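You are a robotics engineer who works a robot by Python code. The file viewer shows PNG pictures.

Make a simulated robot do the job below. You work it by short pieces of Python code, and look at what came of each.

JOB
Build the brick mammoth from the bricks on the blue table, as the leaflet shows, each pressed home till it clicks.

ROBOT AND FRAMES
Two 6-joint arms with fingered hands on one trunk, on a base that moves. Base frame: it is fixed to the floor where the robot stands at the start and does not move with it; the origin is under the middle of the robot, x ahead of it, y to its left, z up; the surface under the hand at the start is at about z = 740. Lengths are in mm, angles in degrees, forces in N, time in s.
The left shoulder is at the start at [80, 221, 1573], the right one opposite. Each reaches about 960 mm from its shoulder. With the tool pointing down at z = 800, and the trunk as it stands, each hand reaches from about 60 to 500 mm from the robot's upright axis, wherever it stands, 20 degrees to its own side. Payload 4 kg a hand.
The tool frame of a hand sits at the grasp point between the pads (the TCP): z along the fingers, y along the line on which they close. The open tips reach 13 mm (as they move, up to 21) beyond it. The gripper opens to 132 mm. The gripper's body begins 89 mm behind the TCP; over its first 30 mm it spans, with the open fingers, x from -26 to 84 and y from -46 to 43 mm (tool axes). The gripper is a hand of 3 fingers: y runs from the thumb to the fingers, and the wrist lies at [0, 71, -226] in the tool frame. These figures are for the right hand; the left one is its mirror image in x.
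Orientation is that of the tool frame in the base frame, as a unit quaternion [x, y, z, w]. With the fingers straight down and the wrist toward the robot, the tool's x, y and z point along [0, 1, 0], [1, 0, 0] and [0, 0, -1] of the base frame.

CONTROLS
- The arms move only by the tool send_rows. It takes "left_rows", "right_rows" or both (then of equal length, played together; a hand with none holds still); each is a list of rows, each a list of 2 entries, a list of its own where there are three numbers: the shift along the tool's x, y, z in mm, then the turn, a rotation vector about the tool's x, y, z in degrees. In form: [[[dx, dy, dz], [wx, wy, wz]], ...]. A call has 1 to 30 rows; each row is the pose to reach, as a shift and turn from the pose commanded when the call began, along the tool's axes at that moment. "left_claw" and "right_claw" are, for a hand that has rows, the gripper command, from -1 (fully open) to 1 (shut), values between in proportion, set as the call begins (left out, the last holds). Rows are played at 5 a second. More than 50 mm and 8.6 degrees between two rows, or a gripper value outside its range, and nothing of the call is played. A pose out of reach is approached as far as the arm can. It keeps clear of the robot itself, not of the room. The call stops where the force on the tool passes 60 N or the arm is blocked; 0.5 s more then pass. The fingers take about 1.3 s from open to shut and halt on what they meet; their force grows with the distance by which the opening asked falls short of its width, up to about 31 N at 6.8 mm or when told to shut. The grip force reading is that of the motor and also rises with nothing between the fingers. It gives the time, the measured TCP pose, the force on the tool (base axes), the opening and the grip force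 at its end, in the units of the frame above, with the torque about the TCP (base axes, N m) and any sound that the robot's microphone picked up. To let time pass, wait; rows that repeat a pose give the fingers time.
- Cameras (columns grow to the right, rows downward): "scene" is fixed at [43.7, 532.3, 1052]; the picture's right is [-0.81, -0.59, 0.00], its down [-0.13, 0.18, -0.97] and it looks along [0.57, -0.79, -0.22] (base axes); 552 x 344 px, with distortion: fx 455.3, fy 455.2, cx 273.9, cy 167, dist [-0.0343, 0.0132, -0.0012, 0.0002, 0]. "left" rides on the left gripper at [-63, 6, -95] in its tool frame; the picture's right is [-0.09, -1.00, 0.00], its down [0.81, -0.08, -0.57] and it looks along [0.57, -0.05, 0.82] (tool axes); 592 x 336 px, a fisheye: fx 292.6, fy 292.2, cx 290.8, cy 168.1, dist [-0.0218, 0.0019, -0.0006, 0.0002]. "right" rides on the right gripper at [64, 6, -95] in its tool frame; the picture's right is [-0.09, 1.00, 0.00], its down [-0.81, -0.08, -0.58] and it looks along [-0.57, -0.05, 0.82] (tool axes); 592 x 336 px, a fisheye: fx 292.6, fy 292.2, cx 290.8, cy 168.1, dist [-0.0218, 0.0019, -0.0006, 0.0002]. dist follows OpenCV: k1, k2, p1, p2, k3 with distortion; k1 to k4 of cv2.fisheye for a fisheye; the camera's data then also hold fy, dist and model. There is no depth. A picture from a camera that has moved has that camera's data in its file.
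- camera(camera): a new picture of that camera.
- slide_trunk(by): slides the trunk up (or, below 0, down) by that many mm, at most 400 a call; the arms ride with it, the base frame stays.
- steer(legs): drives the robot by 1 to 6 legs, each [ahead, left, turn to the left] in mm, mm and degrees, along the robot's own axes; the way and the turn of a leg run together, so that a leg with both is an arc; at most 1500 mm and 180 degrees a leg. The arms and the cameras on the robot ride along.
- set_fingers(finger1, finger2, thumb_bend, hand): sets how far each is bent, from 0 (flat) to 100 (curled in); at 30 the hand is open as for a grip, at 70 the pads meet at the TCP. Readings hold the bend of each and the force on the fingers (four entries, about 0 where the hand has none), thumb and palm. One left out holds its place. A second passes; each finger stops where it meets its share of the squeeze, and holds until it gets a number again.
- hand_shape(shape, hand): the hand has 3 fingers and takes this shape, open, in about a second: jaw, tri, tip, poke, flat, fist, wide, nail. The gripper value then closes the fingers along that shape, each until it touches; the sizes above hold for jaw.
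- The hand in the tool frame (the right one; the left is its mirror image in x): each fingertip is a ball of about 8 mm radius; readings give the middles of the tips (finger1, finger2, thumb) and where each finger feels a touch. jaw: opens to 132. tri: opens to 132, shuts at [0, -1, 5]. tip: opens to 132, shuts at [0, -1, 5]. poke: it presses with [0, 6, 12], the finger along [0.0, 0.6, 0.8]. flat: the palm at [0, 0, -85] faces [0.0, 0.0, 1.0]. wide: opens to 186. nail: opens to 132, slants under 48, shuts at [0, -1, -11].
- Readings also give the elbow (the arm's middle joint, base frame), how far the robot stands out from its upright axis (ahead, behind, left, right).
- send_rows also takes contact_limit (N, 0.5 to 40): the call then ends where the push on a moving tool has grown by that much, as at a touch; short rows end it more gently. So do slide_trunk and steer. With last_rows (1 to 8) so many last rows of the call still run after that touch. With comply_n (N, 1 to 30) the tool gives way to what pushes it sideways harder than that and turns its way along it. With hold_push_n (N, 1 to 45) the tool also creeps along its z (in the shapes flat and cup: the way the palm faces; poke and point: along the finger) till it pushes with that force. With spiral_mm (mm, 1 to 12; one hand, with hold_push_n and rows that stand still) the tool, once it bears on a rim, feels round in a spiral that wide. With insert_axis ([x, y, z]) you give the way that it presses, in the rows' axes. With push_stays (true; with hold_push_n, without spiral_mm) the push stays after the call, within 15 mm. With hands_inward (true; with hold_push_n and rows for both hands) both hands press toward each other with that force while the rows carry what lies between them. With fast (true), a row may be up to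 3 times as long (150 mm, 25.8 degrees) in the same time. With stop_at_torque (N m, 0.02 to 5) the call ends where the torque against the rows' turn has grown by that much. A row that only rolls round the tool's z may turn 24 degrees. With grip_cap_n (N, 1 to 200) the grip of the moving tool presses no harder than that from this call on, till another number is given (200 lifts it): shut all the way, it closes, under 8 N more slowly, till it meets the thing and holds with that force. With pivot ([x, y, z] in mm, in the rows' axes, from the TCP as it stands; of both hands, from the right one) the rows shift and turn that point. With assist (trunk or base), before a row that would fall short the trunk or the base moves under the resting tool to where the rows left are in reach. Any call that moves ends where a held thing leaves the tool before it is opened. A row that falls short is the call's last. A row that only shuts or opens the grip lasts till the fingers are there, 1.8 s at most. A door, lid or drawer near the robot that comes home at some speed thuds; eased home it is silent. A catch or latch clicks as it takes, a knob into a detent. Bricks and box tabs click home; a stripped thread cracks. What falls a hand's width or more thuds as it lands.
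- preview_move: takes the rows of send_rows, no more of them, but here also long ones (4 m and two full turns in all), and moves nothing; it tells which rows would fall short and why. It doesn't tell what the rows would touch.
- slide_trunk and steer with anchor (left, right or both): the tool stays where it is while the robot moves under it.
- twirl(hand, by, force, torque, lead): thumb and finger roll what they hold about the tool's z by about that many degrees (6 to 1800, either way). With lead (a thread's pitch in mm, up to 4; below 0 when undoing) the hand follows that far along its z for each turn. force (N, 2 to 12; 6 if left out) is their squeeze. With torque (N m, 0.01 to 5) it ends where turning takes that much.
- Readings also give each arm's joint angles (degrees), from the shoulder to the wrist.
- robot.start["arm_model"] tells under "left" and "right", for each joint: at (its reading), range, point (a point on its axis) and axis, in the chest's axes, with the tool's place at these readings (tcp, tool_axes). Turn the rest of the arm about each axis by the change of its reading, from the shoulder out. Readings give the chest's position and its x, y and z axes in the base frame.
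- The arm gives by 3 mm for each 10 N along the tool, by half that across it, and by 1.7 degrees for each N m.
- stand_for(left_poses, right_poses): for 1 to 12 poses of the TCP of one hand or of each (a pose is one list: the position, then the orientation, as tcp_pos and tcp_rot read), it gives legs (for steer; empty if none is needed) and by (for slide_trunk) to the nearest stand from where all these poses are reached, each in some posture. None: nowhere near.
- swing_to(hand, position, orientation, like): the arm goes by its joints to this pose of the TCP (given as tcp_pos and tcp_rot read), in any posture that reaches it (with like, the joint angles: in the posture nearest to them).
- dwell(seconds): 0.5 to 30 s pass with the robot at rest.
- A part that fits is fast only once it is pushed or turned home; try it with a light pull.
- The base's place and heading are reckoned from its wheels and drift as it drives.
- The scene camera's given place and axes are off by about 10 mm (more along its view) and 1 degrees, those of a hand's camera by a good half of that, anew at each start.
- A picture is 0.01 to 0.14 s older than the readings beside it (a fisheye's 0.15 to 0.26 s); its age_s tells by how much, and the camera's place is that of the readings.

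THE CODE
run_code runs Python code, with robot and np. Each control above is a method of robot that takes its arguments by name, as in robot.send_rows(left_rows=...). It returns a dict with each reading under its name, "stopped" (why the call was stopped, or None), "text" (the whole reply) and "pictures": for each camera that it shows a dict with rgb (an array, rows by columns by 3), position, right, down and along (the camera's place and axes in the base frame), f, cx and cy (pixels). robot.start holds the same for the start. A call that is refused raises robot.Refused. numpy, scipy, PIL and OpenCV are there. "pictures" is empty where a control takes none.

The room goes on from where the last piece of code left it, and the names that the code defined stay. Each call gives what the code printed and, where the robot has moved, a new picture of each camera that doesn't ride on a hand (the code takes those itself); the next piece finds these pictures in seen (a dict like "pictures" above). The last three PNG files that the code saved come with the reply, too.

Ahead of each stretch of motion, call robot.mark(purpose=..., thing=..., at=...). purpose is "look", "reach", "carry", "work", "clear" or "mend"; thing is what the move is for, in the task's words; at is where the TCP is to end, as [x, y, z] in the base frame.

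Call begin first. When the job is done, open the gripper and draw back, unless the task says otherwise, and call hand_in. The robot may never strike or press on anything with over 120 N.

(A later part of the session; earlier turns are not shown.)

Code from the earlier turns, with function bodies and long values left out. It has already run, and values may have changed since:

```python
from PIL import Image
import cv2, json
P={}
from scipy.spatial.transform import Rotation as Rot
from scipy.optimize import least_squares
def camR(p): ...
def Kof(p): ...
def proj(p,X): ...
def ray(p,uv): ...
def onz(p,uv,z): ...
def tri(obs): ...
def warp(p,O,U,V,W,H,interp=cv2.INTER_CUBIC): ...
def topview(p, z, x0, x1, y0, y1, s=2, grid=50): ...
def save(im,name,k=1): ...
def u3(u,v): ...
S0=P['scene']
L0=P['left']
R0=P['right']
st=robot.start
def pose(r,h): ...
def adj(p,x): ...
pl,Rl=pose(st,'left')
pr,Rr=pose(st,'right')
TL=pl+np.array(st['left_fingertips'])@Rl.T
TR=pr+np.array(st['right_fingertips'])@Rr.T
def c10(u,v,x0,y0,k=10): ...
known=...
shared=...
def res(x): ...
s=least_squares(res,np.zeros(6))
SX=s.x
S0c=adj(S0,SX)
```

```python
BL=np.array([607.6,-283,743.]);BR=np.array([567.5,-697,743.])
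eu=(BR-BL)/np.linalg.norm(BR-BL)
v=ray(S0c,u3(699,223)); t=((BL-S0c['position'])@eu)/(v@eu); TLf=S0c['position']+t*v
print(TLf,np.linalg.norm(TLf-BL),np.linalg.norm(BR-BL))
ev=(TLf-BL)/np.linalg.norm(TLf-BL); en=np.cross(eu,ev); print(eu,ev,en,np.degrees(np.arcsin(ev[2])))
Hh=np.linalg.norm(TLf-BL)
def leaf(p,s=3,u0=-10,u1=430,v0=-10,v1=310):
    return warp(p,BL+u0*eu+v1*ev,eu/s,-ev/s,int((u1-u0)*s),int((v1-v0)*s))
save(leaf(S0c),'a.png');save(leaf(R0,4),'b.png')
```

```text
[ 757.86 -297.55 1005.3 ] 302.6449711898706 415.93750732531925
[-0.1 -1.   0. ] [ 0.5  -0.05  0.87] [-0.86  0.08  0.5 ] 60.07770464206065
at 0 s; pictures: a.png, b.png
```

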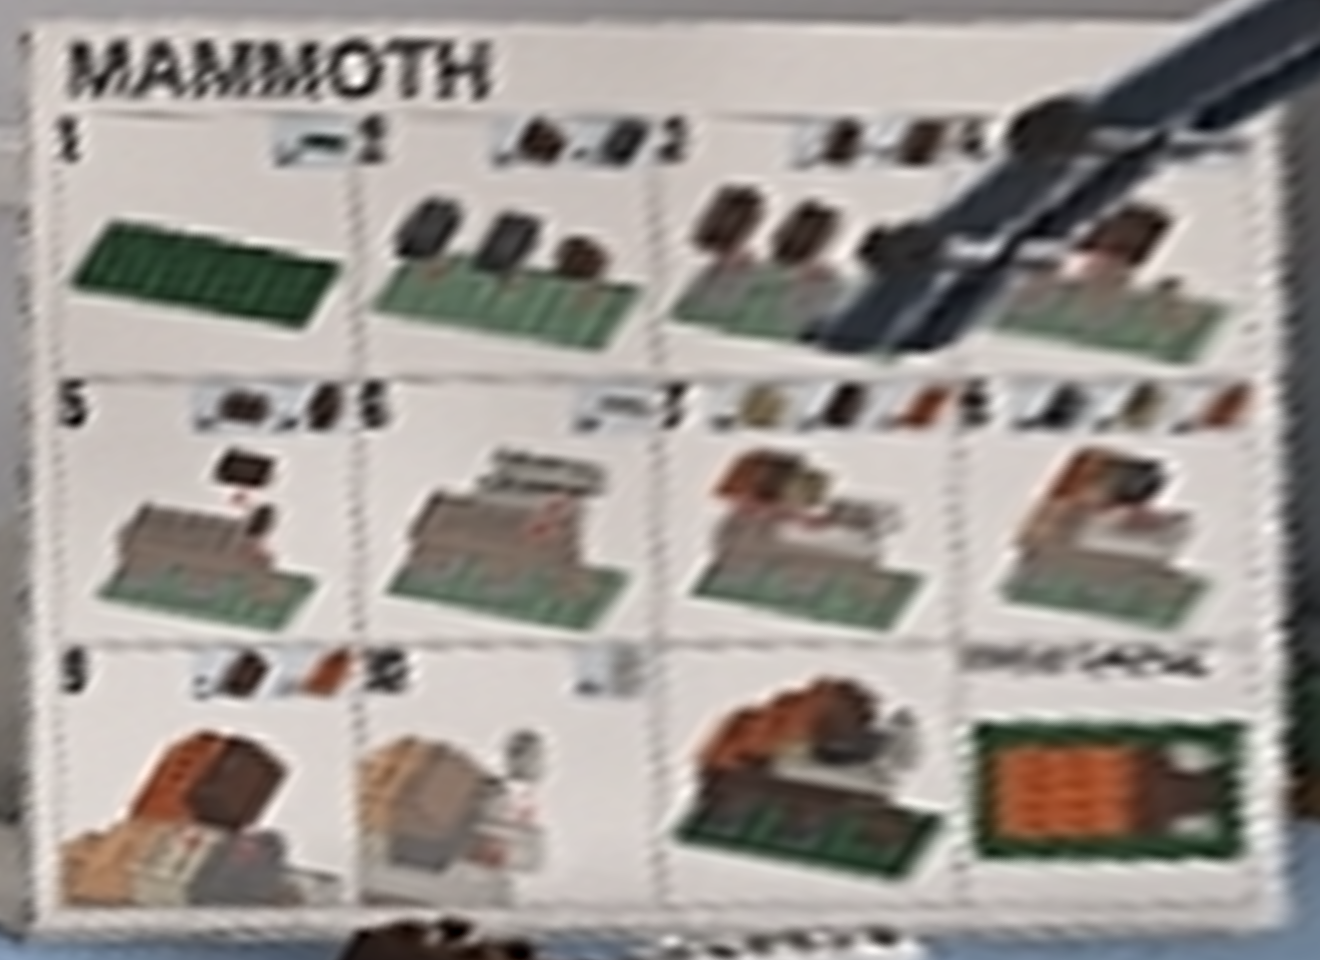

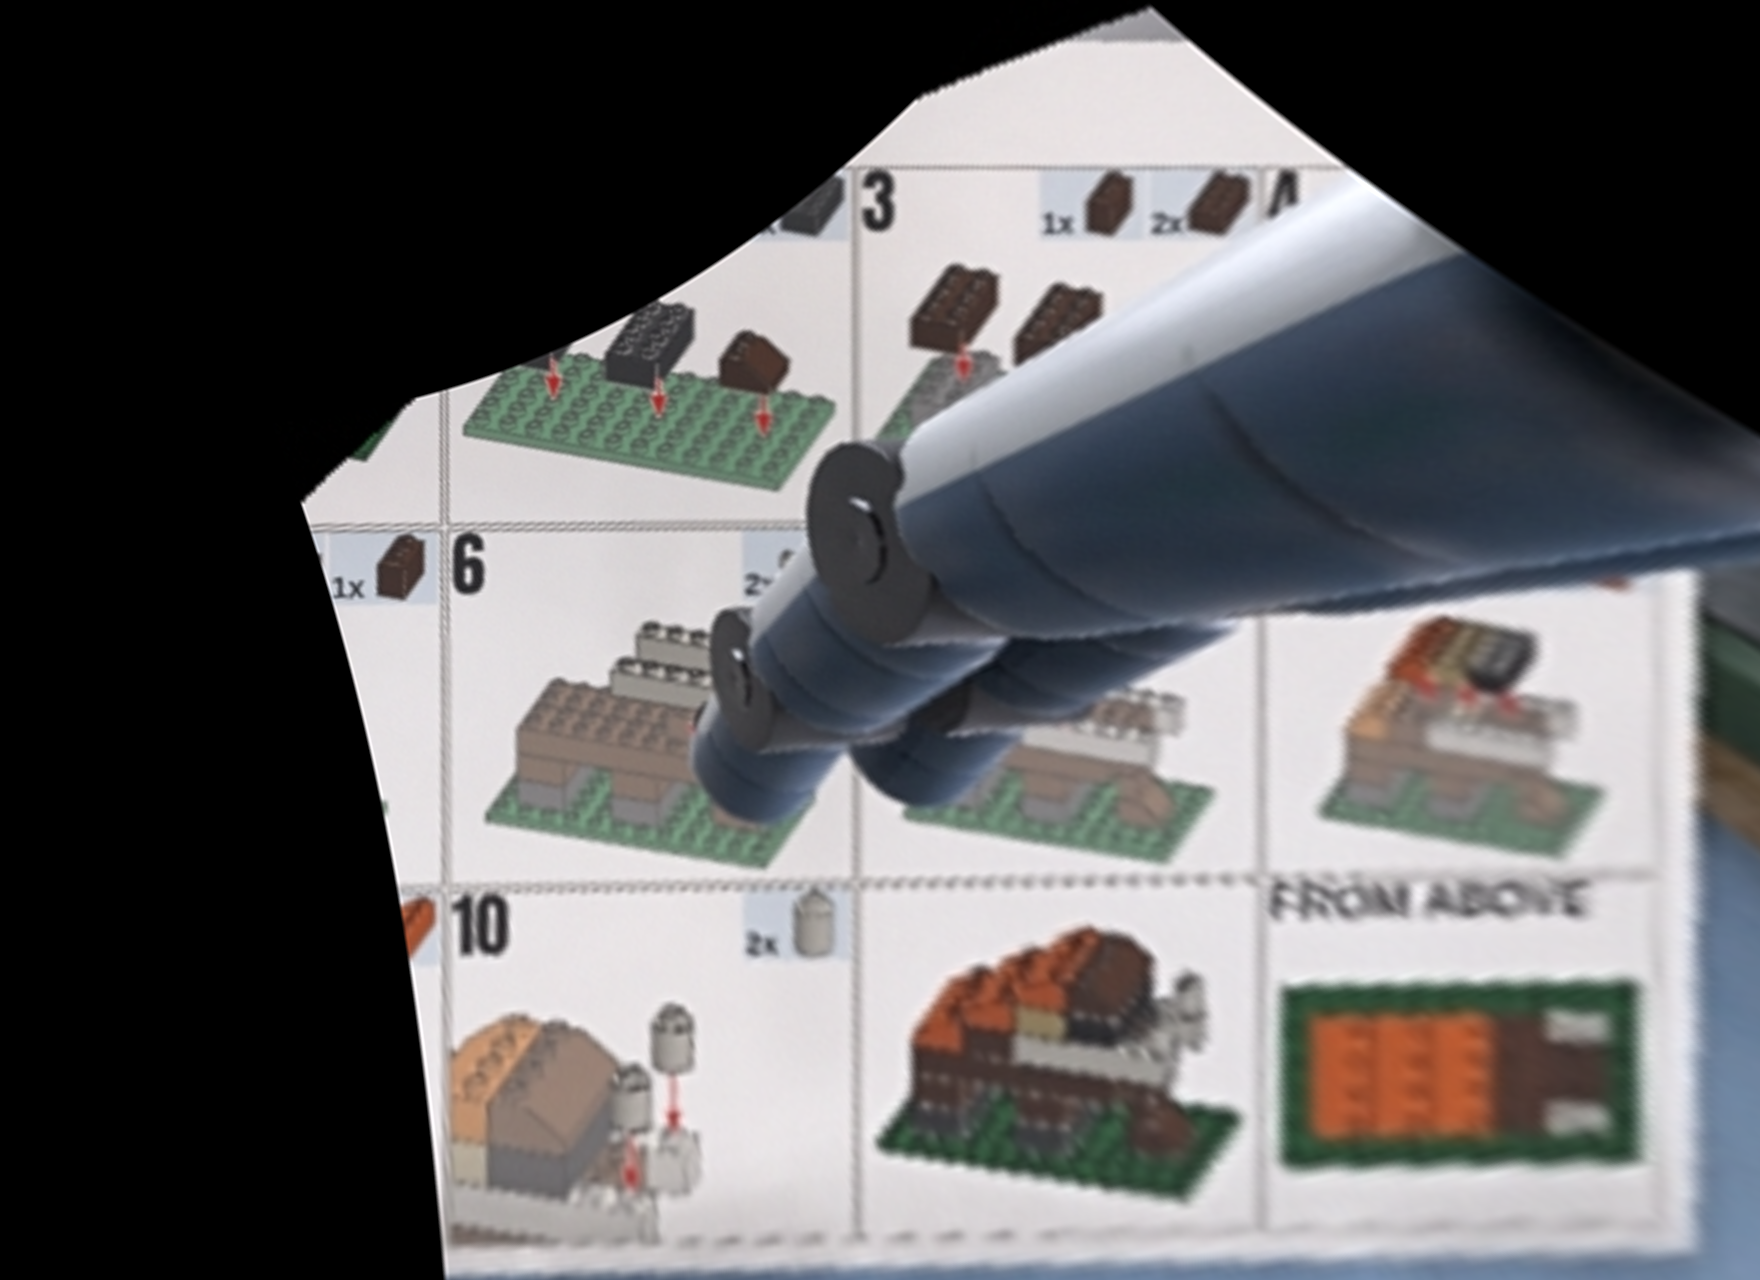

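```python
AM=st['arm_model']
def rodr(a,t):
    K=np.array([[0,-a[2],a[1]],[a[2],0,-a[0]],[-a[1],a[0],0]]); return np.eye(3)+np.sin(t)*K+(1-np.cos(t))*K@K
JI=[0,1,3,4,5,6]
def fk(h,q,full=False):
    m=AM[h]; R=np.eye(3); t=np.zeros(3); pts=[];axs=[]
    for i in JI:
        a=np.array(m['axis'][i]); a=a/np.linalg.norm(a); p=np.array(m['point'][i])
        pts.append(R@p+t); axs.append(R@a)
        Ri=rodr(a,np.radians(q[i]-m['at'][i])); t=R@(p-Ri@p)+t; R=R@Ri
    p=R@np.array(m['tcp'])+t; Rt=R@np.array(m['tool_axes']).T
    return (p,Rt,np.array(pts),np.array(axs)) if full else (p,Rt)
def ik(h,p,R,q0,chest,CR=np.eye(3),it=60):
    q=np.array(q0,float); pc=CR.T@(np.asarray(p)-chest); Rc=CR.T@R; rg=np.array(AM[h]['range'])
    for k in range(it):
        a,Ra,pts,axs=fk(h,q,True)
        e=np.r_[pc-a,200*Rot.from_matrix(Rc@Ra.T).as_rotvec()]
        if np.linalg.norm(e)<0.05: break
        J=np.vstack([np.cross(axs,a-pts).T,200*axs.T])
        dq=np.degrees(np.linalg.solve(J.T@J+25*np.eye(6),J.T@e)); mx=np.abs(dq).max()
        if mx>15: dq*=15/mx
        q[JI]+=dq; q=np.clip(q,rg[:,0],rg[:,1])
    return q,np.linalg.norm(e)
def margin(h,q):
    rg=np.array(AM[h]['range']); return np.minimum(q-rg[:,0],rg[:,1]-q)[JI].min()
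RD=np.array([[0,1,0],[1,0,0],[0,0,-1.]]).T
def Rz(a): return Rot.from_euler('z',a,degrees=True).as_matrix()
def Rdown(yaw): return Rz(yaw)@RD
chest=np.array(st['chest position'])
for dz in [0,-100,-200]:
  for xy in [(400,-180),(520,-180),(620,-180),(720,-180)]:
    out=[]
    for sgn in [1,-1]:
        q=np.array(AM['right']['at'])
        for yaw in range(0,211,30):
            q,e=ik('right',[*xy,800],Rdown(sgn*yaw),q,chest+[0,0,dz])
            out.append((sgn*yaw,int(margin('right',q)) if e<1 else 'x'))
    print(dz,xy,' '.join(f'{a}:{b}' for a,b in sorted(set(out),key=lambda t:t[0])))
```

```text
0 (400, -180) -210:x -180:x -150:43 -120:58 -90:39 -60:24 -30:15 0:11 30:12 60:19 90:31 120:49 150:55 180:11 210:x
0 (520, -180) -210:x -180:x -150:x -120:x -90:x -60:x -30:x 0:x 30:x 60:x 90:x 120:x 150:x 180:x 210:x
0 (620, -180) -210:x -180:x -150:x -120:x -90:x -60:x -30:x 0:x 30:x 60:x 90:x 120:x 150:x 180:x 210:x
0 (720, -180) -210:x -180:x -150:x -120:x -90:x -60:x -30:x 0:x 30:x 60:x 90:x 120:x 150:x 180:x 210:x
-100 (400, -180) -210:x -180:x -150:31 -120:46 -90:25 -60:9 -30:x 0:x 30:x 60:2 90:17 120:36 150:47 180:5 210:x
-100 (520, -180) -210:x -180:x -150:31 -120:47 -90:28 -60:13 -30:3 0:x 30:1 60:9 90:22 120:40 150:44 180:1 210:x
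-100 (620, -180) -210:x -180:x -150:x -120:x -90:x -60:x -30:x 0:x 30:x 60:x 90:x 120:x 150:x 180:x 210:x
-100 (720, -180) -210:x -180:x -150:x -120:x -90:x -60:x -30:x 0:x 30:x 60:x 90:x 120:x 150:x 180:x 210:x
-200 (400, -180) -210:x -180:x -150:23 -120:31 -90:13 -60:x -30:x 0:x 30:x 60:x 90:4 120:23 150:30 180:2 210:x
-200 (520, -180) -210:x -180:x -150:23 -120:33 -90:15 -60:x -30:x 0:x 30:x 60:x 90:9 120:27 150:35 180:x 210:x
-200 (620, -180) -210:x -180:x -150:25 -120:38 -90:21 -60:7 -30:x 0:x 30:x 60:4 90:17 120:33 150:35 180:x 210:x
-200 (720, -180) -210:x -180:x -150:29 -120:39 -90:x -60:x -30:x 0:x 30:x 60:x 90:x 120:34 150:39 180:x 210:x
at 0 s; pictures: none, as the robot has not moved
```

```python
LAST=robot.start
CT={'right':(np.array([64,6,-95.]),None),'left':(np.array([-63,6,-95.]),None)}
for h in ['left','right']:
    p,R=pose(st,h); CT[h]=(R.T@(P[h]['position']-p),R.T@camR(P[h]))
    print(h,CT[h])
LOG=[]
def brief(r,h):
    p,R=pose(r,h); yaw=np.degrees(np.arctan2(R[1,1],R[0,1]))
    print(f"t={r['t']} {h} pos={p} yaw={yaw:.1f} z={np.round(R[:,2],3).tolist()} F={r[h+'_ft_force']} M={r[h+'_wrist_torque']} gap={r[h+'_finger_gap']} grip={r[h+'_gripper_force']} q={r[h+'_joint angles']} stop={r['stopped']}")
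def keep(r):
    global LAST
    LAST=r; LOG.append({k:v for k,v in r.items() if k!='pictures'}); return r
def path(p0,R0,wps,step=40,astep=7.5,ease=True,blend=0):
    """poses through waypoints [(p,R)], corners rounded by blend mm"""
    ps=[np.array(p0,float)];Rs=[R0]
    for p,R in wps: ps.append(np.array(p,float)); Rs.append(Rs[-1] if R is None else R)
    D=[];  # dense
    for i in range(len(ps)-1):
        w=Rot.from_matrix(Rs[i].T@Rs[i+1]).as_rotvec()
        n=max(np.linalg.norm(ps[i+1]-ps[i])/step,np.degrees(np.linalg.norm(w))/astep)
        m=max(1,int(round(n*20)))
        for k in range(1,m+1): D.append((ps[i]+(ps[i+1]-ps[i])*k/m,Rs[i]@Rot.from_rotvec(w*k/m).as_matrix()))
    D=[(ps[0],Rs[0])]+D
    M=len(D)-1; N=max(1,int(np.ceil(M/20*1.02)))
    if ease and N>=2:
        sp=np.r_[0.5,np.ones(N-1),0.5] 
    else: sp=np.ones(N)
    s=np.cumsum(sp)/sp.sum()
    return [D[int(round(x*M))] for x in s]
def torows(p0,R0,poses):
    return [[(R0.T@(p-p0)).tolist(),np.degrees(Rot.from_matrix(R0.T@R).as_rotvec()).tolist()] for p,R in poses]
def go(h,wps,step=40,astep=7.5,claw=None,preview=False,quiet=False,**kw):
    p0,R0=pose(LAST,h); poses=path(p0,R0,wps,step,astep)
    if preview:
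        r=robot.preview_move(**{h+'_rows':torows(p0,R0,poses[::max(1,int(np.ceil(len(poses)/29)))]+[poses[-1]])}); print(len(poses),r['text'][:600]); return r
    while poses:
        part,poses=poses[:30],poses[30:]
        a={h+'_rows':torows(p0,R0,part)}
        if claw is not None: a[h+'_claw']=claw
        r=keep(robot.send_rows(**a,**kw))
        if r['stopped']: break
        p0,R0=part[-1]
    if not quiet: brief(r,h)
    return r
SHOTS=[]
def shot(h,tag=''):
    r=robot.camera(camera=h); p=r['pictures'][h]
    if h!='scene': p['tcp']=pose(LAST,h); p['h']=h; p['tips']=np.array(LAST[h+'_fingertips'])
    p['tag']=tag; p['base']=LAST['robot x, y, heading']; SHOTS.append(p); return p
def tool_for_cam(h,C,Rc):
    R=Rc@CT[h][1].T; return C-R@CT[h][0],R
def leafpose(u,v,d): return tool_for_cam('right',BL+u*eu+v*ev+d*en,np.array([-eu,ev,-en]).T)
A=leafpose(310,150,185);B=leafpose(105,150,185)
print(A,B)
go('right',[A,B],preview=True)
```

```text
left (array([-63.58,   6.18, -95.7 ]), array([[-0.09,  0.82,  0.57],
       [-1.  , -0.07, -0.05],
       [ 0.  , -0.57,  0.82]]))
right (array([ 64.33,   6.57, -95.12]), array([[-0.09, -0.81, -0.57],
       [ 1.  , -0.08, -0.05],
       [-0.  , -0.58,  0.82]]))
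(array([ 590.82, -593.45,  906.31]), array([[-0.91,  0.01,  0.42],
       [-0.01,  1.  , -0.04],
       [-0.42, -0.04, -0.91]])) (array([ 610.58, -389.41,  906.31]), array([[-0.91,  0.01,  0.42],
       [-0.01,  1.  , -0.04],
       [-0.42, -0.04, -0.91]]))
19 every row is in reach
right fingertips at the last pose, as now bent (base frame): [[602.0, -314.0, 895.0], [623.0, -314.0, 906.0], [610.0, -463.0, 908.0]]
at 0 s; pictures: scene
```

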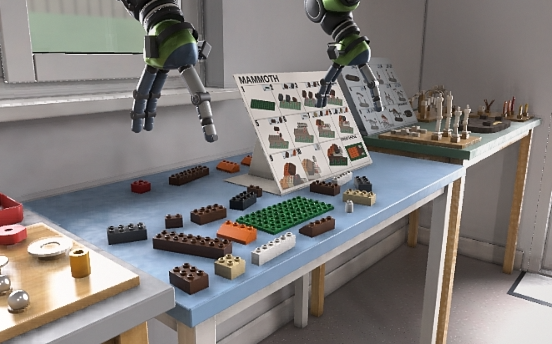

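```python
robot.mark(purpose='look',thing='leaflet',at=A[0].tolist())
go('right',[A])
pA=shot('right','leafA')
save(pA['rgb'][::-1,::-1],'a.png',3); save(leaf(pA,6,u0=190,u1=425,v0=0,v1=280),'b.png')
```

```text
t=4.2 right pos=[ 588.1 -590.7  908.6] yaw=89.1 z=[0.42, -0.046, -0.906] F=[0.0, 0.9, -0.2] M=[-0.03, -0.04, 0.01] gap=132.0 grip=0.1 q=[35.0, 23.6, 0.0, 49.9, -39.5, -36.2, -90.8] stop=None
at 4 s; pictures: scene, a.png, b.png
```

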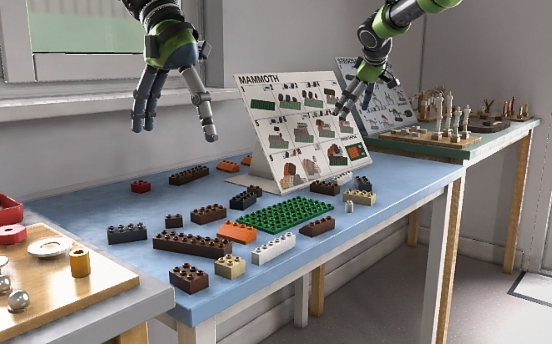

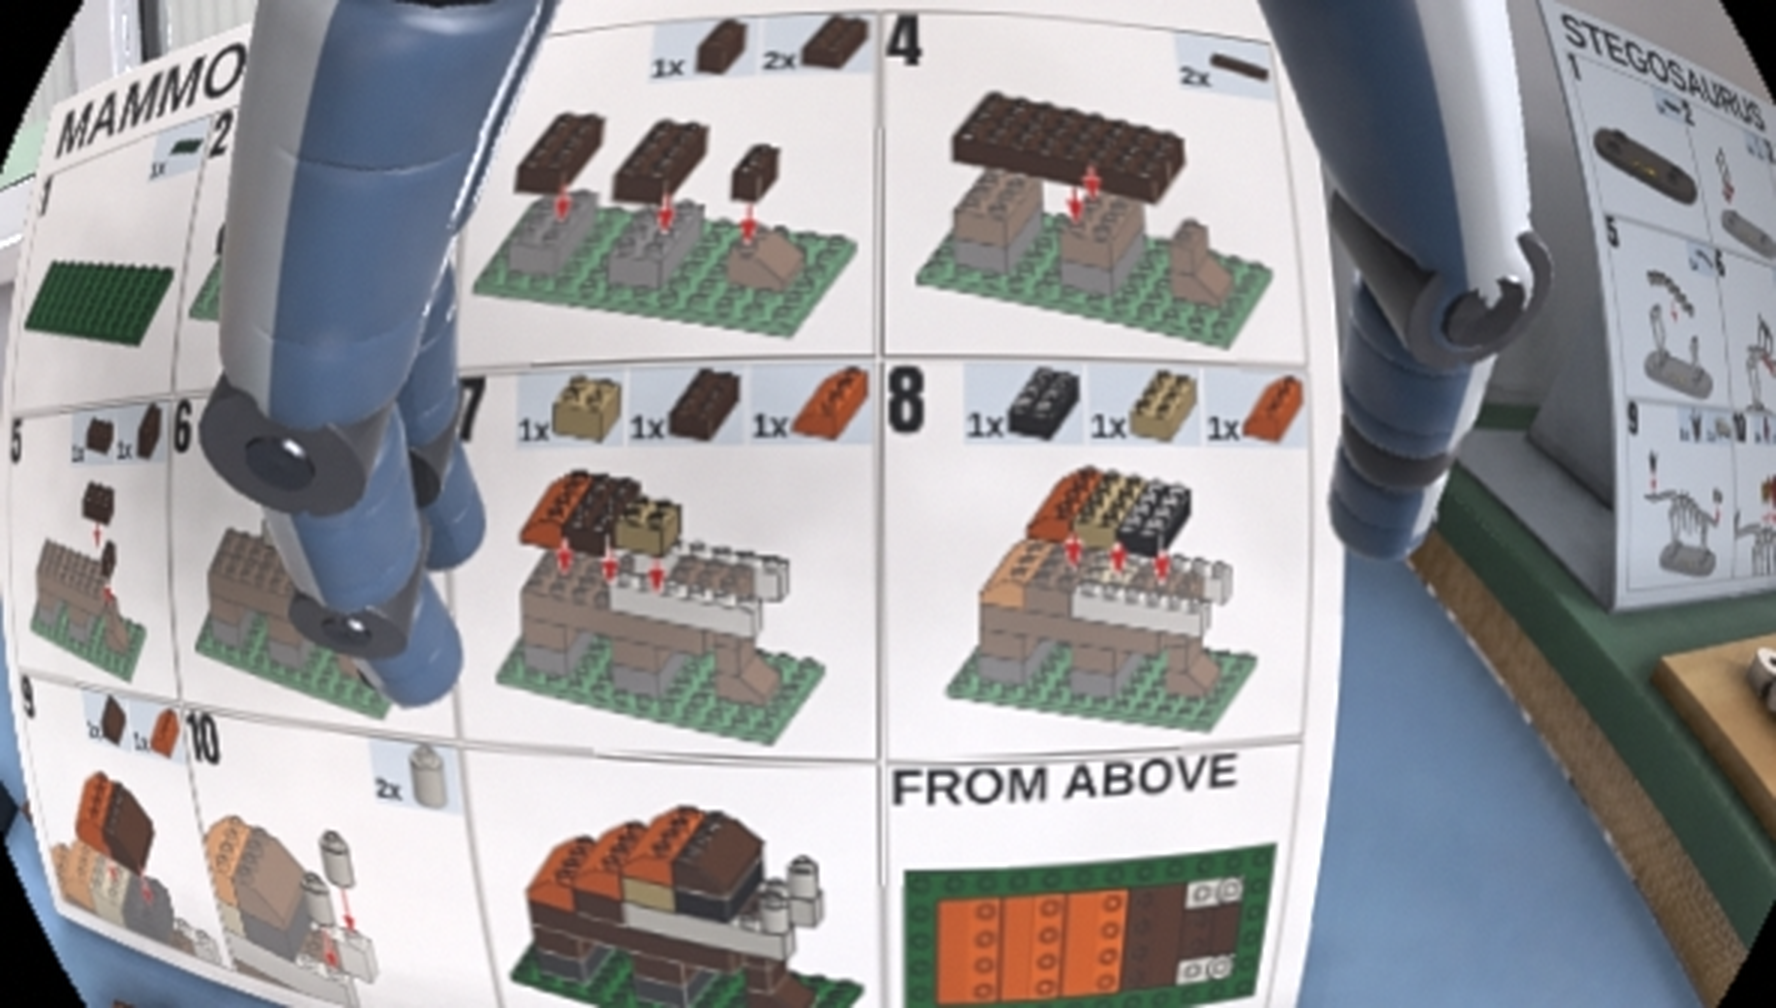

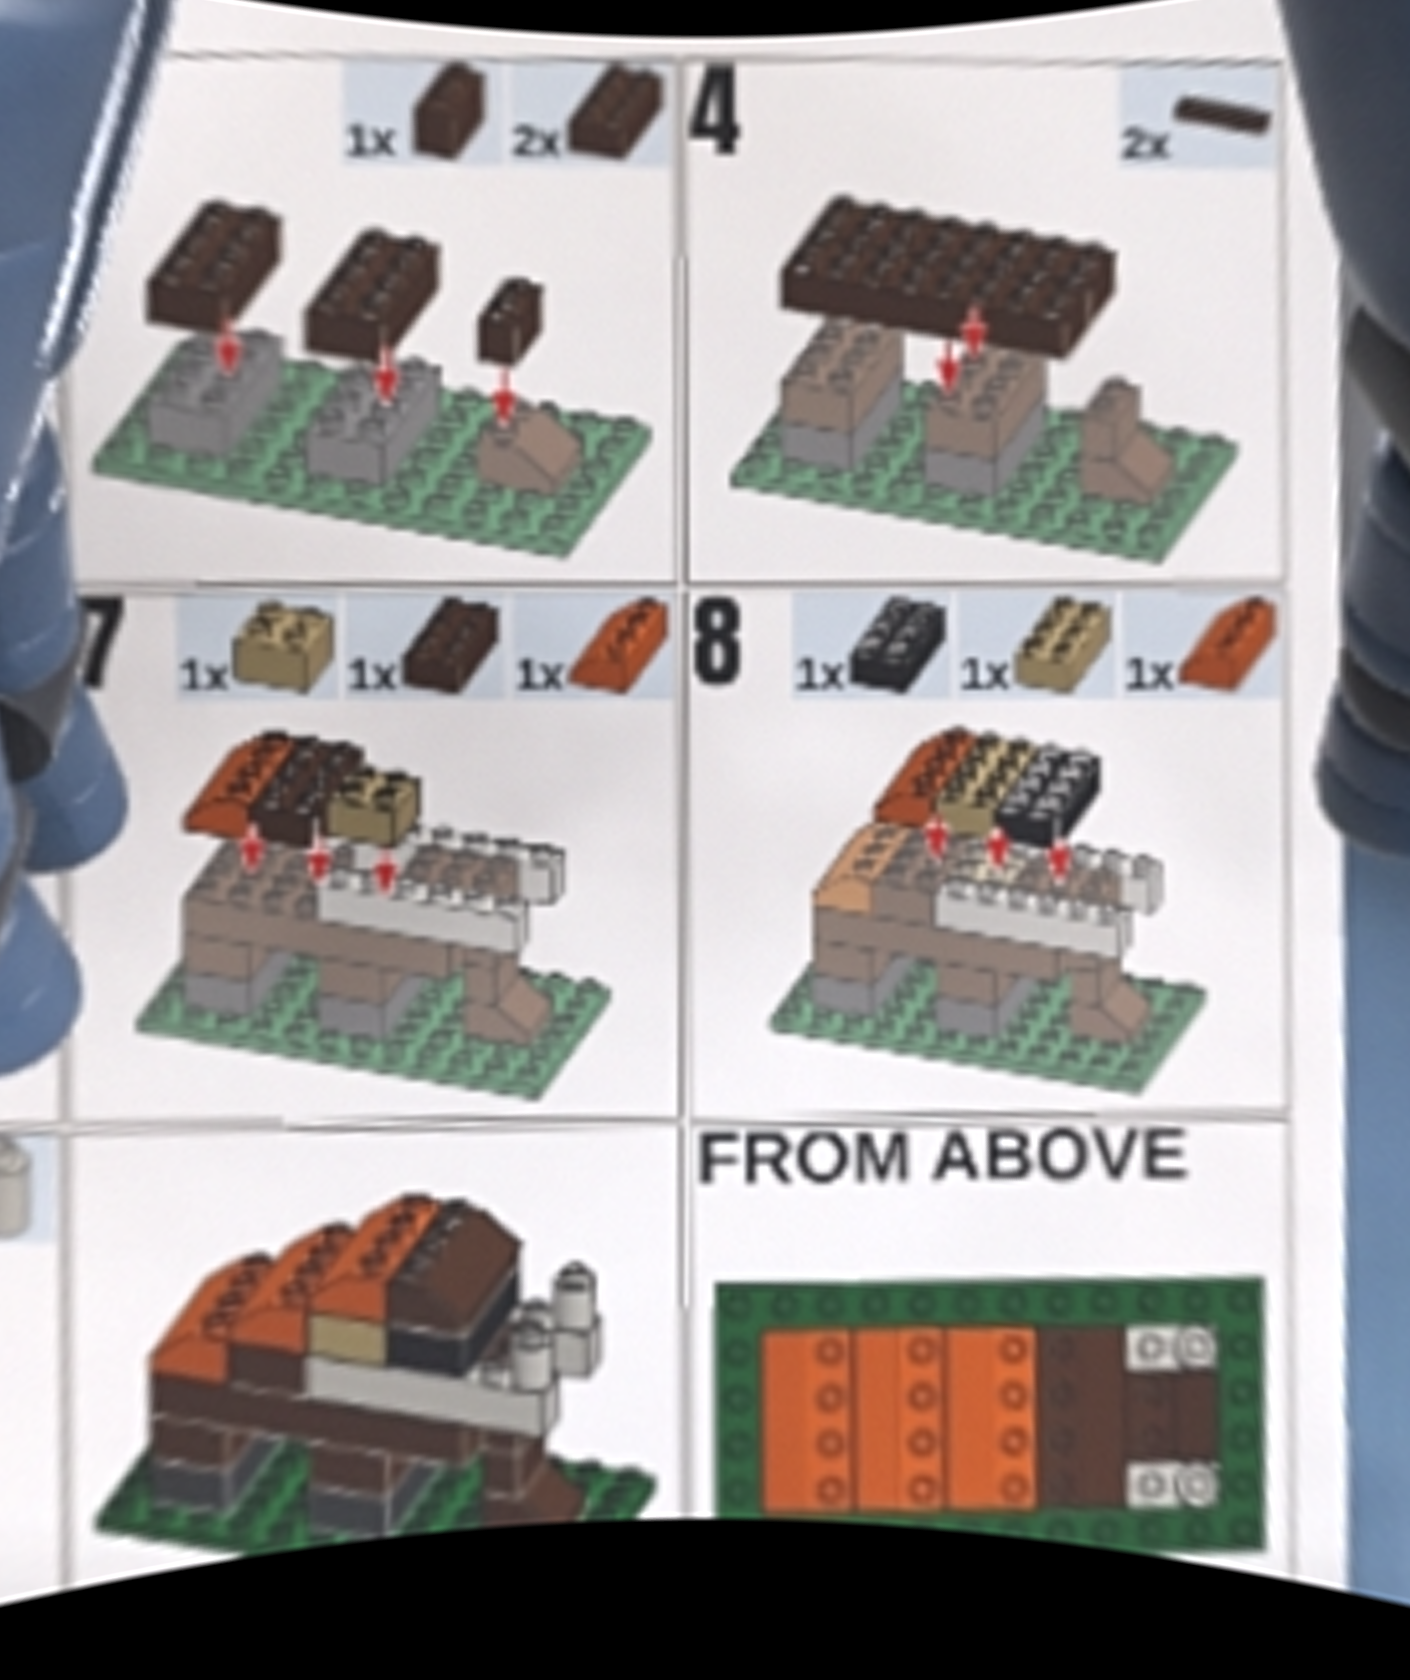

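```python
r=robot.camera(camera='right'); print(r['text']); print(pA['position'],r['pictures']['right']['position'])
B=leafpose(112,132,190)
robot.mark(purpose='look',thing='leaflet',at=B[0].tolist())
r=go('right',[B]); print(B[0]); print(r['text'])
pB=shot('right','leafB')
save(pB['rgb'][::-1,::-1],'a.png',3); save(leaf(pB,6,u0=0,u1=235,v0=0,v1=280),'b.png')
```

```text
taken
[ 490.1 -580.7  968.2] [ 490.1 -580.7  968.2]
t=6.0 right pos=[ 598.4 -396.9  895.7] yaw=89.3 z=[0.418, -0.04, -0.908] F=[0.7, 0.8, 1.4] M=[0.01, -0.03, 0.02] gap=132.0 grip=0.1 q=[12.7, 10.7, 0.0, 66.4, -46.9, -53.5, -72.2] stop=None
[ 596.66 -395.09  893.2 ]
t: 6.0
left_tcp_pos: [562.5, 66.8, 941.2]
left_tcp_rot: [0.706, 0.708, 0.0, -0.001]
left_ft_force: [0.2, -0.2, 1.0]
left_wrist_torque: [-0.03, -0.01, -0.01]
left_finger_gap: 131.8
left_gripper_force: 0.0
left_shape: jaw
left_bend: [30.0, 30.0, 30.0]
left_finger forces: [0.0, 0.1, 0.0, 0.0, 0.1, 0.1]
left_fingertips: [[-12.5, 74.7, 4.4], [11.5, 73.9, 4.7], [0.5, -75.5, 4.2]]
left_joint angles: [-15.5, 35.8, 0.0, 39.4, 10.8, -113.8, 16.4]
left_elbow: [321.4, 151.5, 1292.6]
right_tcp_pos: [598.4, -396.9, 895.7]
right_tcp_rot: [0.002, 0.977, -0.02, 0.214]
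right_ft_force: [0.7, 0.8, 1.4]
right_wrist_torque: [0.01, -0.03, 0.02]
right_finger_gap: 132.0
right_gripper_force: 0.1
right_shape: jaw
right_bend: [30.0, 30.0, 30.0]
right_finger forces: [0.0, 0.0, 0.0, 0.0, 0.1, 0.0]
right_fingertips: [[12.0, 74.0, 5.3], [-12.0, 73.8, 4.8], [-0.6, -74.7, 4.5]]
right_joint angles: [12.7, 10.7, 0.0, 66.4, -46.9, -53.5, -72.2]
right_elbow: [185.1, -247.8, 1212.5]
right joints allow a turn about the tool's z of: [280.0, -50.0]
trunk travel left (down, up): [-826.0, 14.0]
robot x, y, heading: [1.3, -1.5, -0.0]
stands out: [696.0, 290.0, 308.0, 483.0]
chest position: [4.5, -2.2, 1573.2]
chest axes: [[1.0, 0.0, -0.0028], [0.0, 1.0, 0.0007], [0.0028, -0.0007, 1.0]]
at 6 s; pictures: scene, a.png, b.png
```

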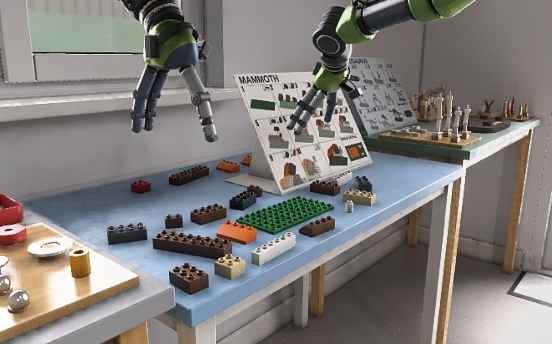

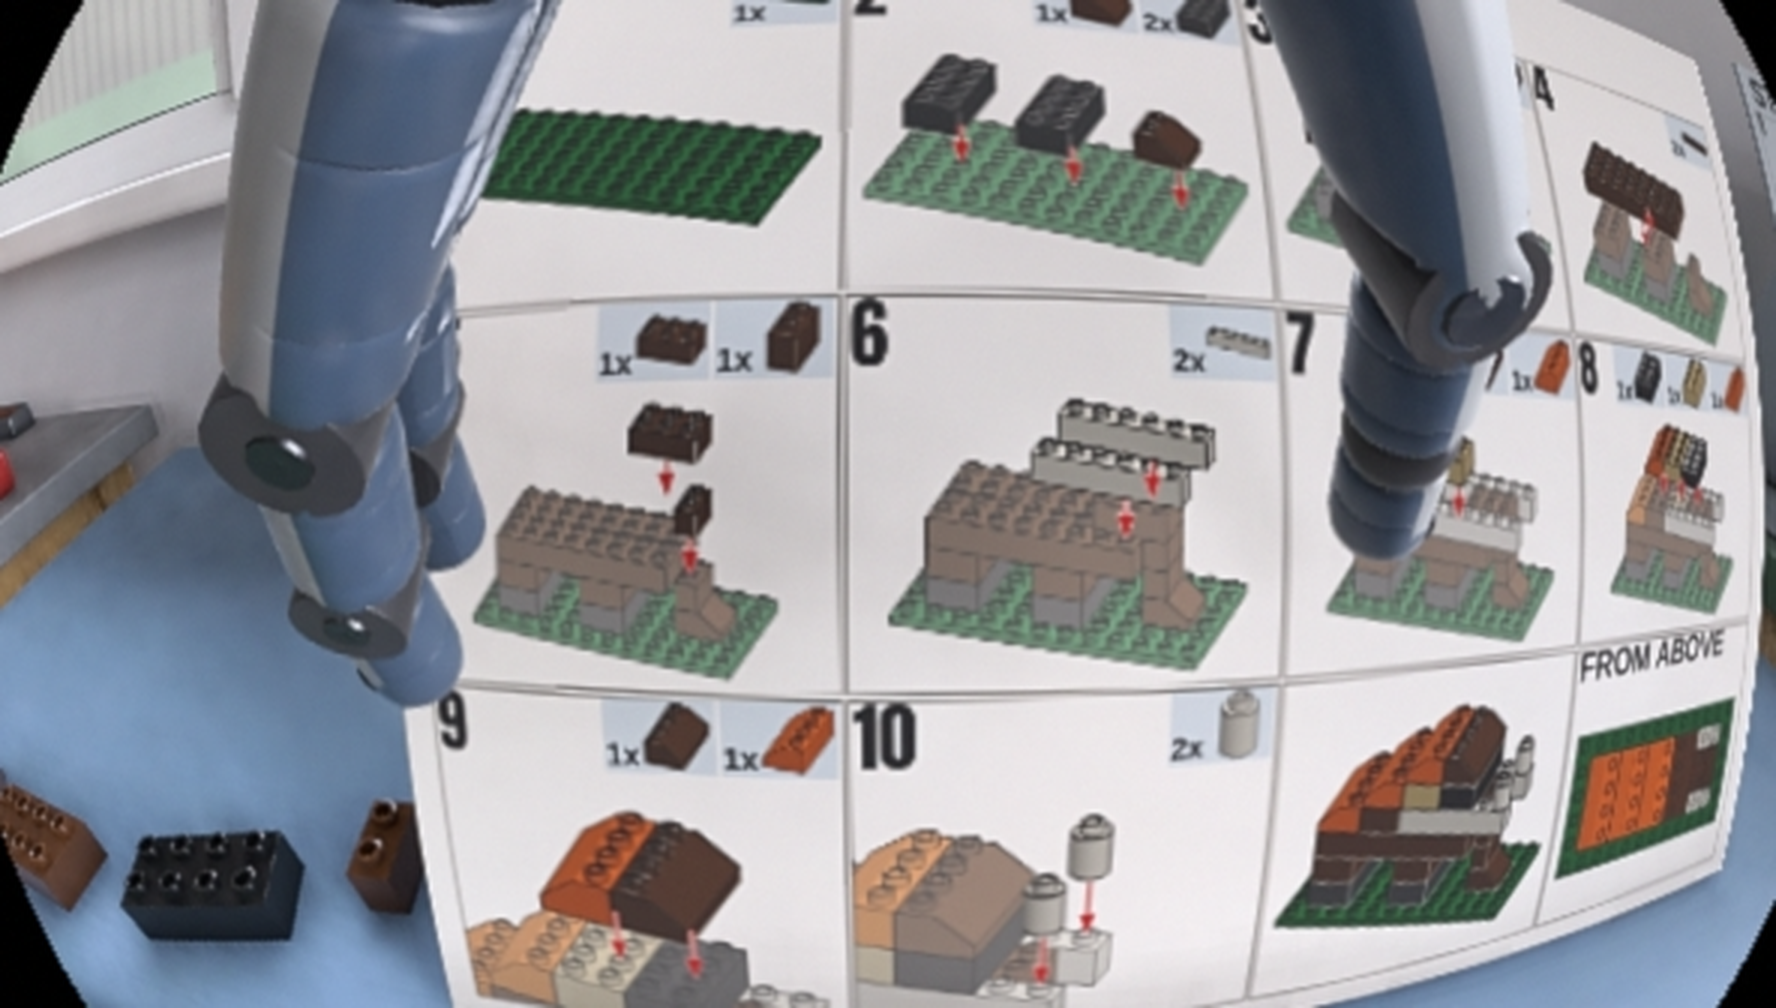

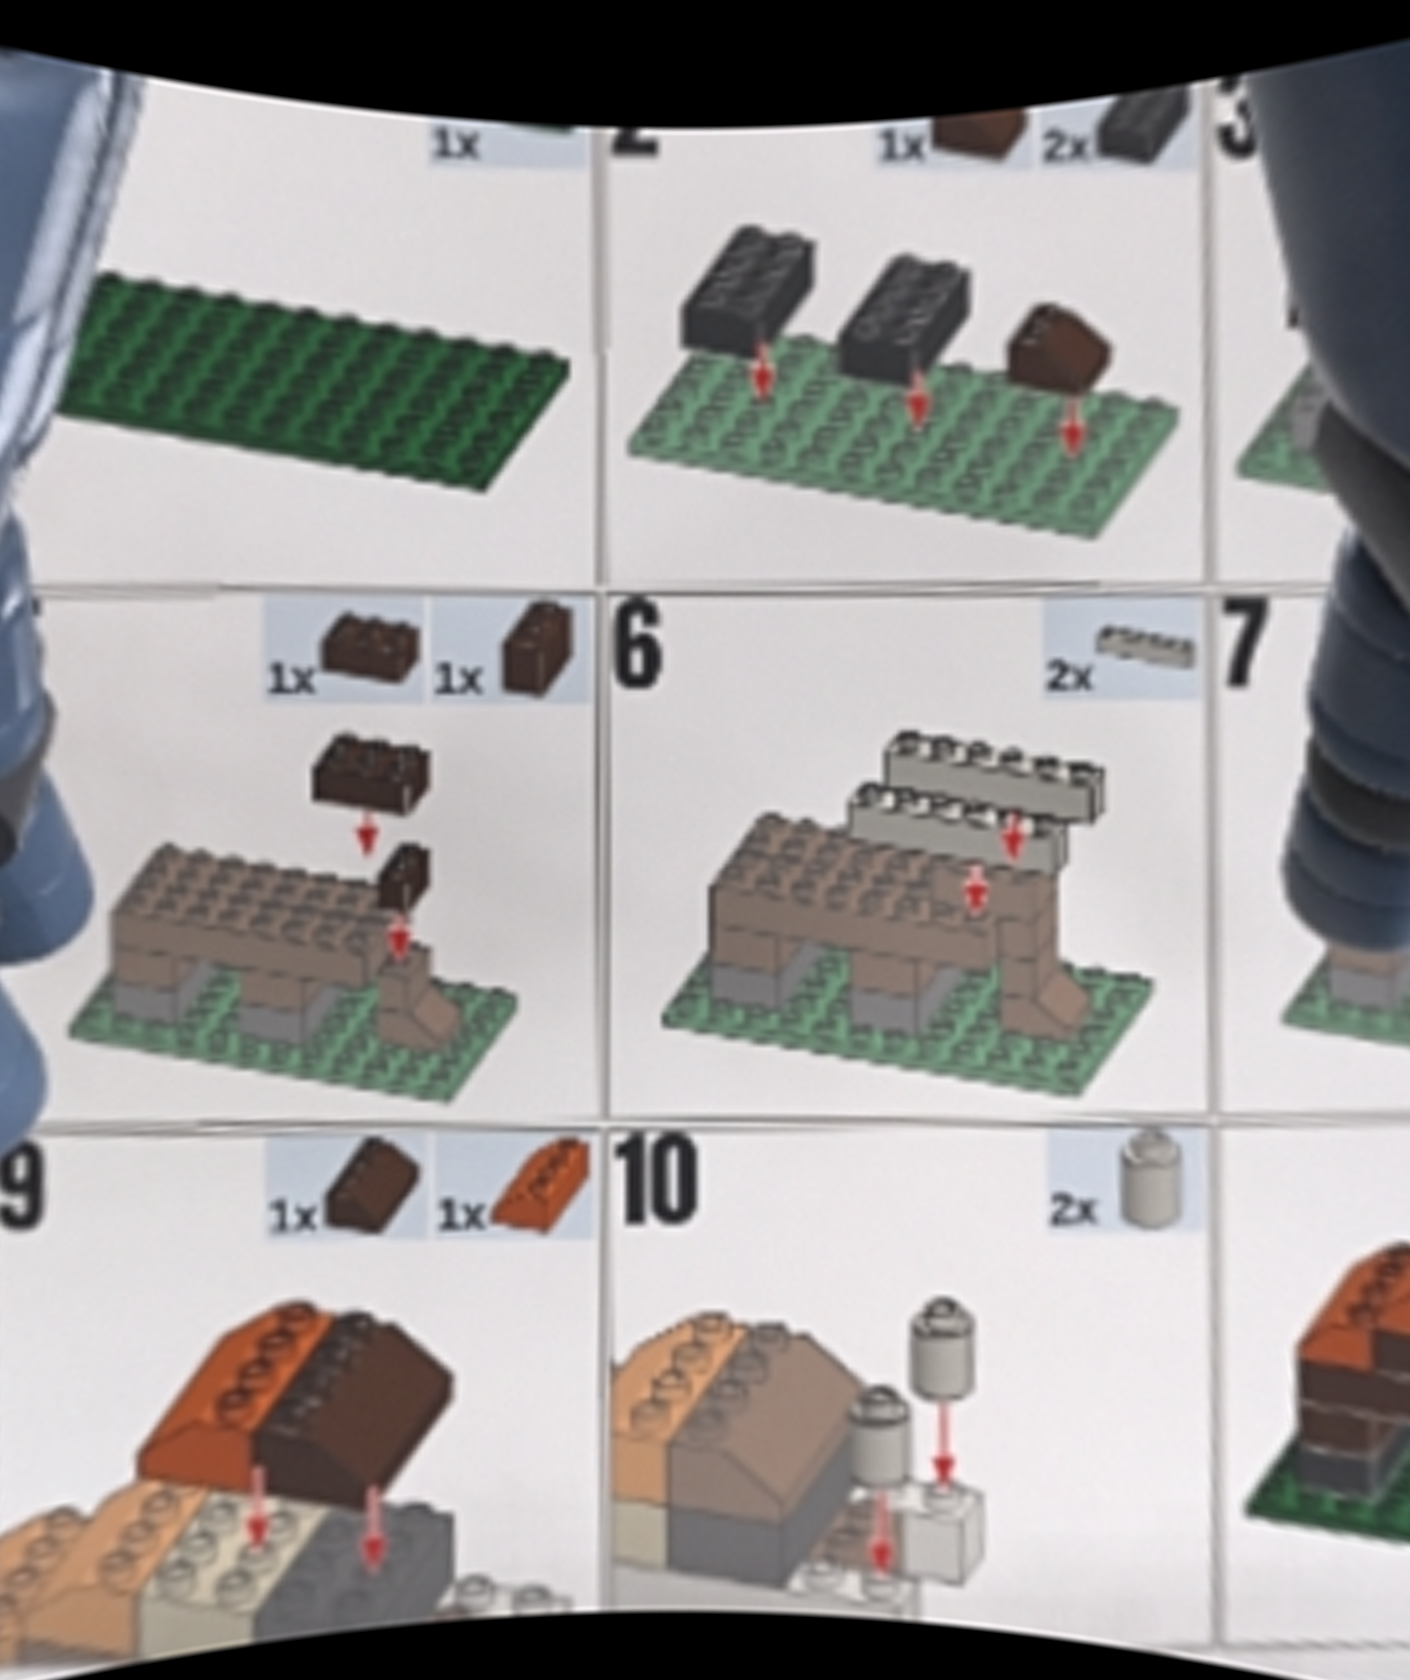

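```python
# name, colour, i0,j0, ni,nj, level, kind, step
PLAN=[('grey1','grey',1,1,2,4,0,'b',2),('grey2','grey',5,1,2,4,0,'b',2),('sl22','brown',9,2,2,2,0,'s+',2),
('br24a','brown',1,1,2,4,1,'b',3),('br24b','brown',5,1,2,4,1,'b',3),('br12a','brown',9,2,1,2,1,'b',3),
('br28a','brown',1,1,8,2,2,'b',4),('br28b','brown',1,3,8,2,2,'b',4),
('br12b','brown',9,2,1,2,2,'b',5),('br23','brown',7,2,3,2,3,'b',5),
('wh1','white',5,1,6,1,3,'b',6),('wh2','white',5,4,6,1,3,'b',6),
('tan22','tan',5,2,2,2,3,'b',7),('br24c','brown',3,1,2,4,3,'b',7),('or1','orange',1,1,2,4,3,'s-',7),
('black','black',7,1,2,4,4,'b',8),('tan24','tan',5,1,2,4,4,'b',8),('or2','orange',3,1,2,4,4,'s-',8),
('sl24','brown',7,1,2,4,5,'s+',9),('or3','orange',5,1,2,4,5,'s-',9),
('rd1','white',10,1,1,1,4,'r',10),('rd2','white',10,4,1,1,4,'r',10)]
IA=leaf(pA,6,u0=190,u1=425,v0=0,v1=280); IB=leaf(pB,6,u0=0,u1=235,v0=0,v1=280)
def overlay(I,FL,FR,BRr,step,box,k=2.2,lift=0):
    # plate top corners in the picture: front-left, front-right, back-right
    FL,FR,BRr=map(np.array,(FL,FR,BRr)); ei=(FR-FL)/12; ej=(BRr-FR)/6
    s=np.hypot(ei[0],ej[0]); sn=np.hypot(ei[1],ej[1])/s; ez=np.array([0,-s*np.sqrt(1-sn**2)*1.2])
    x0,y0,x1,y1=box; im=cv2.resize(I[y0:y1,x0:x1],None,fx=k,fy=k,interpolation=cv2.INTER_CUBIC)
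    f=lambda i,j,l: tuple(int(v) for v in ((FL+i*ei+j*ej+l*ez)-[x0,y0])*k)
    for n,c,i,j,a,b,l,kind,sp in PLAN:
        if sp>step: continue
        for e in [((i,j,l),(i+a,j,l)),((i,j,l),(i,j,l+1)),((i+a,j,l),(i+a,j,l+1)),((i,j,l+1),(i+a,j,l+1)),((i+a,j,l),(i+a,j+b,l))]:
            cv2.line(im,f(*e[0]),f(*e[1]),(0,0,255),1)
    return im
a=overlay(IA,(95,459),(566,550),(652,424),2,(70,180,690,580))
b=overlay(IB,(662,1012),(1081,1088),(1154,978),5,(620,700,1240,1120))
c=overlay(IA,(772,1020),(1139,1087),(1207,988),7,(700,700,1290,1120))
save(a,'a.png');save(b,'b.png');save(c,'c.png')
```

```text
at 6 s; pictures: a.png, b.png, c.png
```

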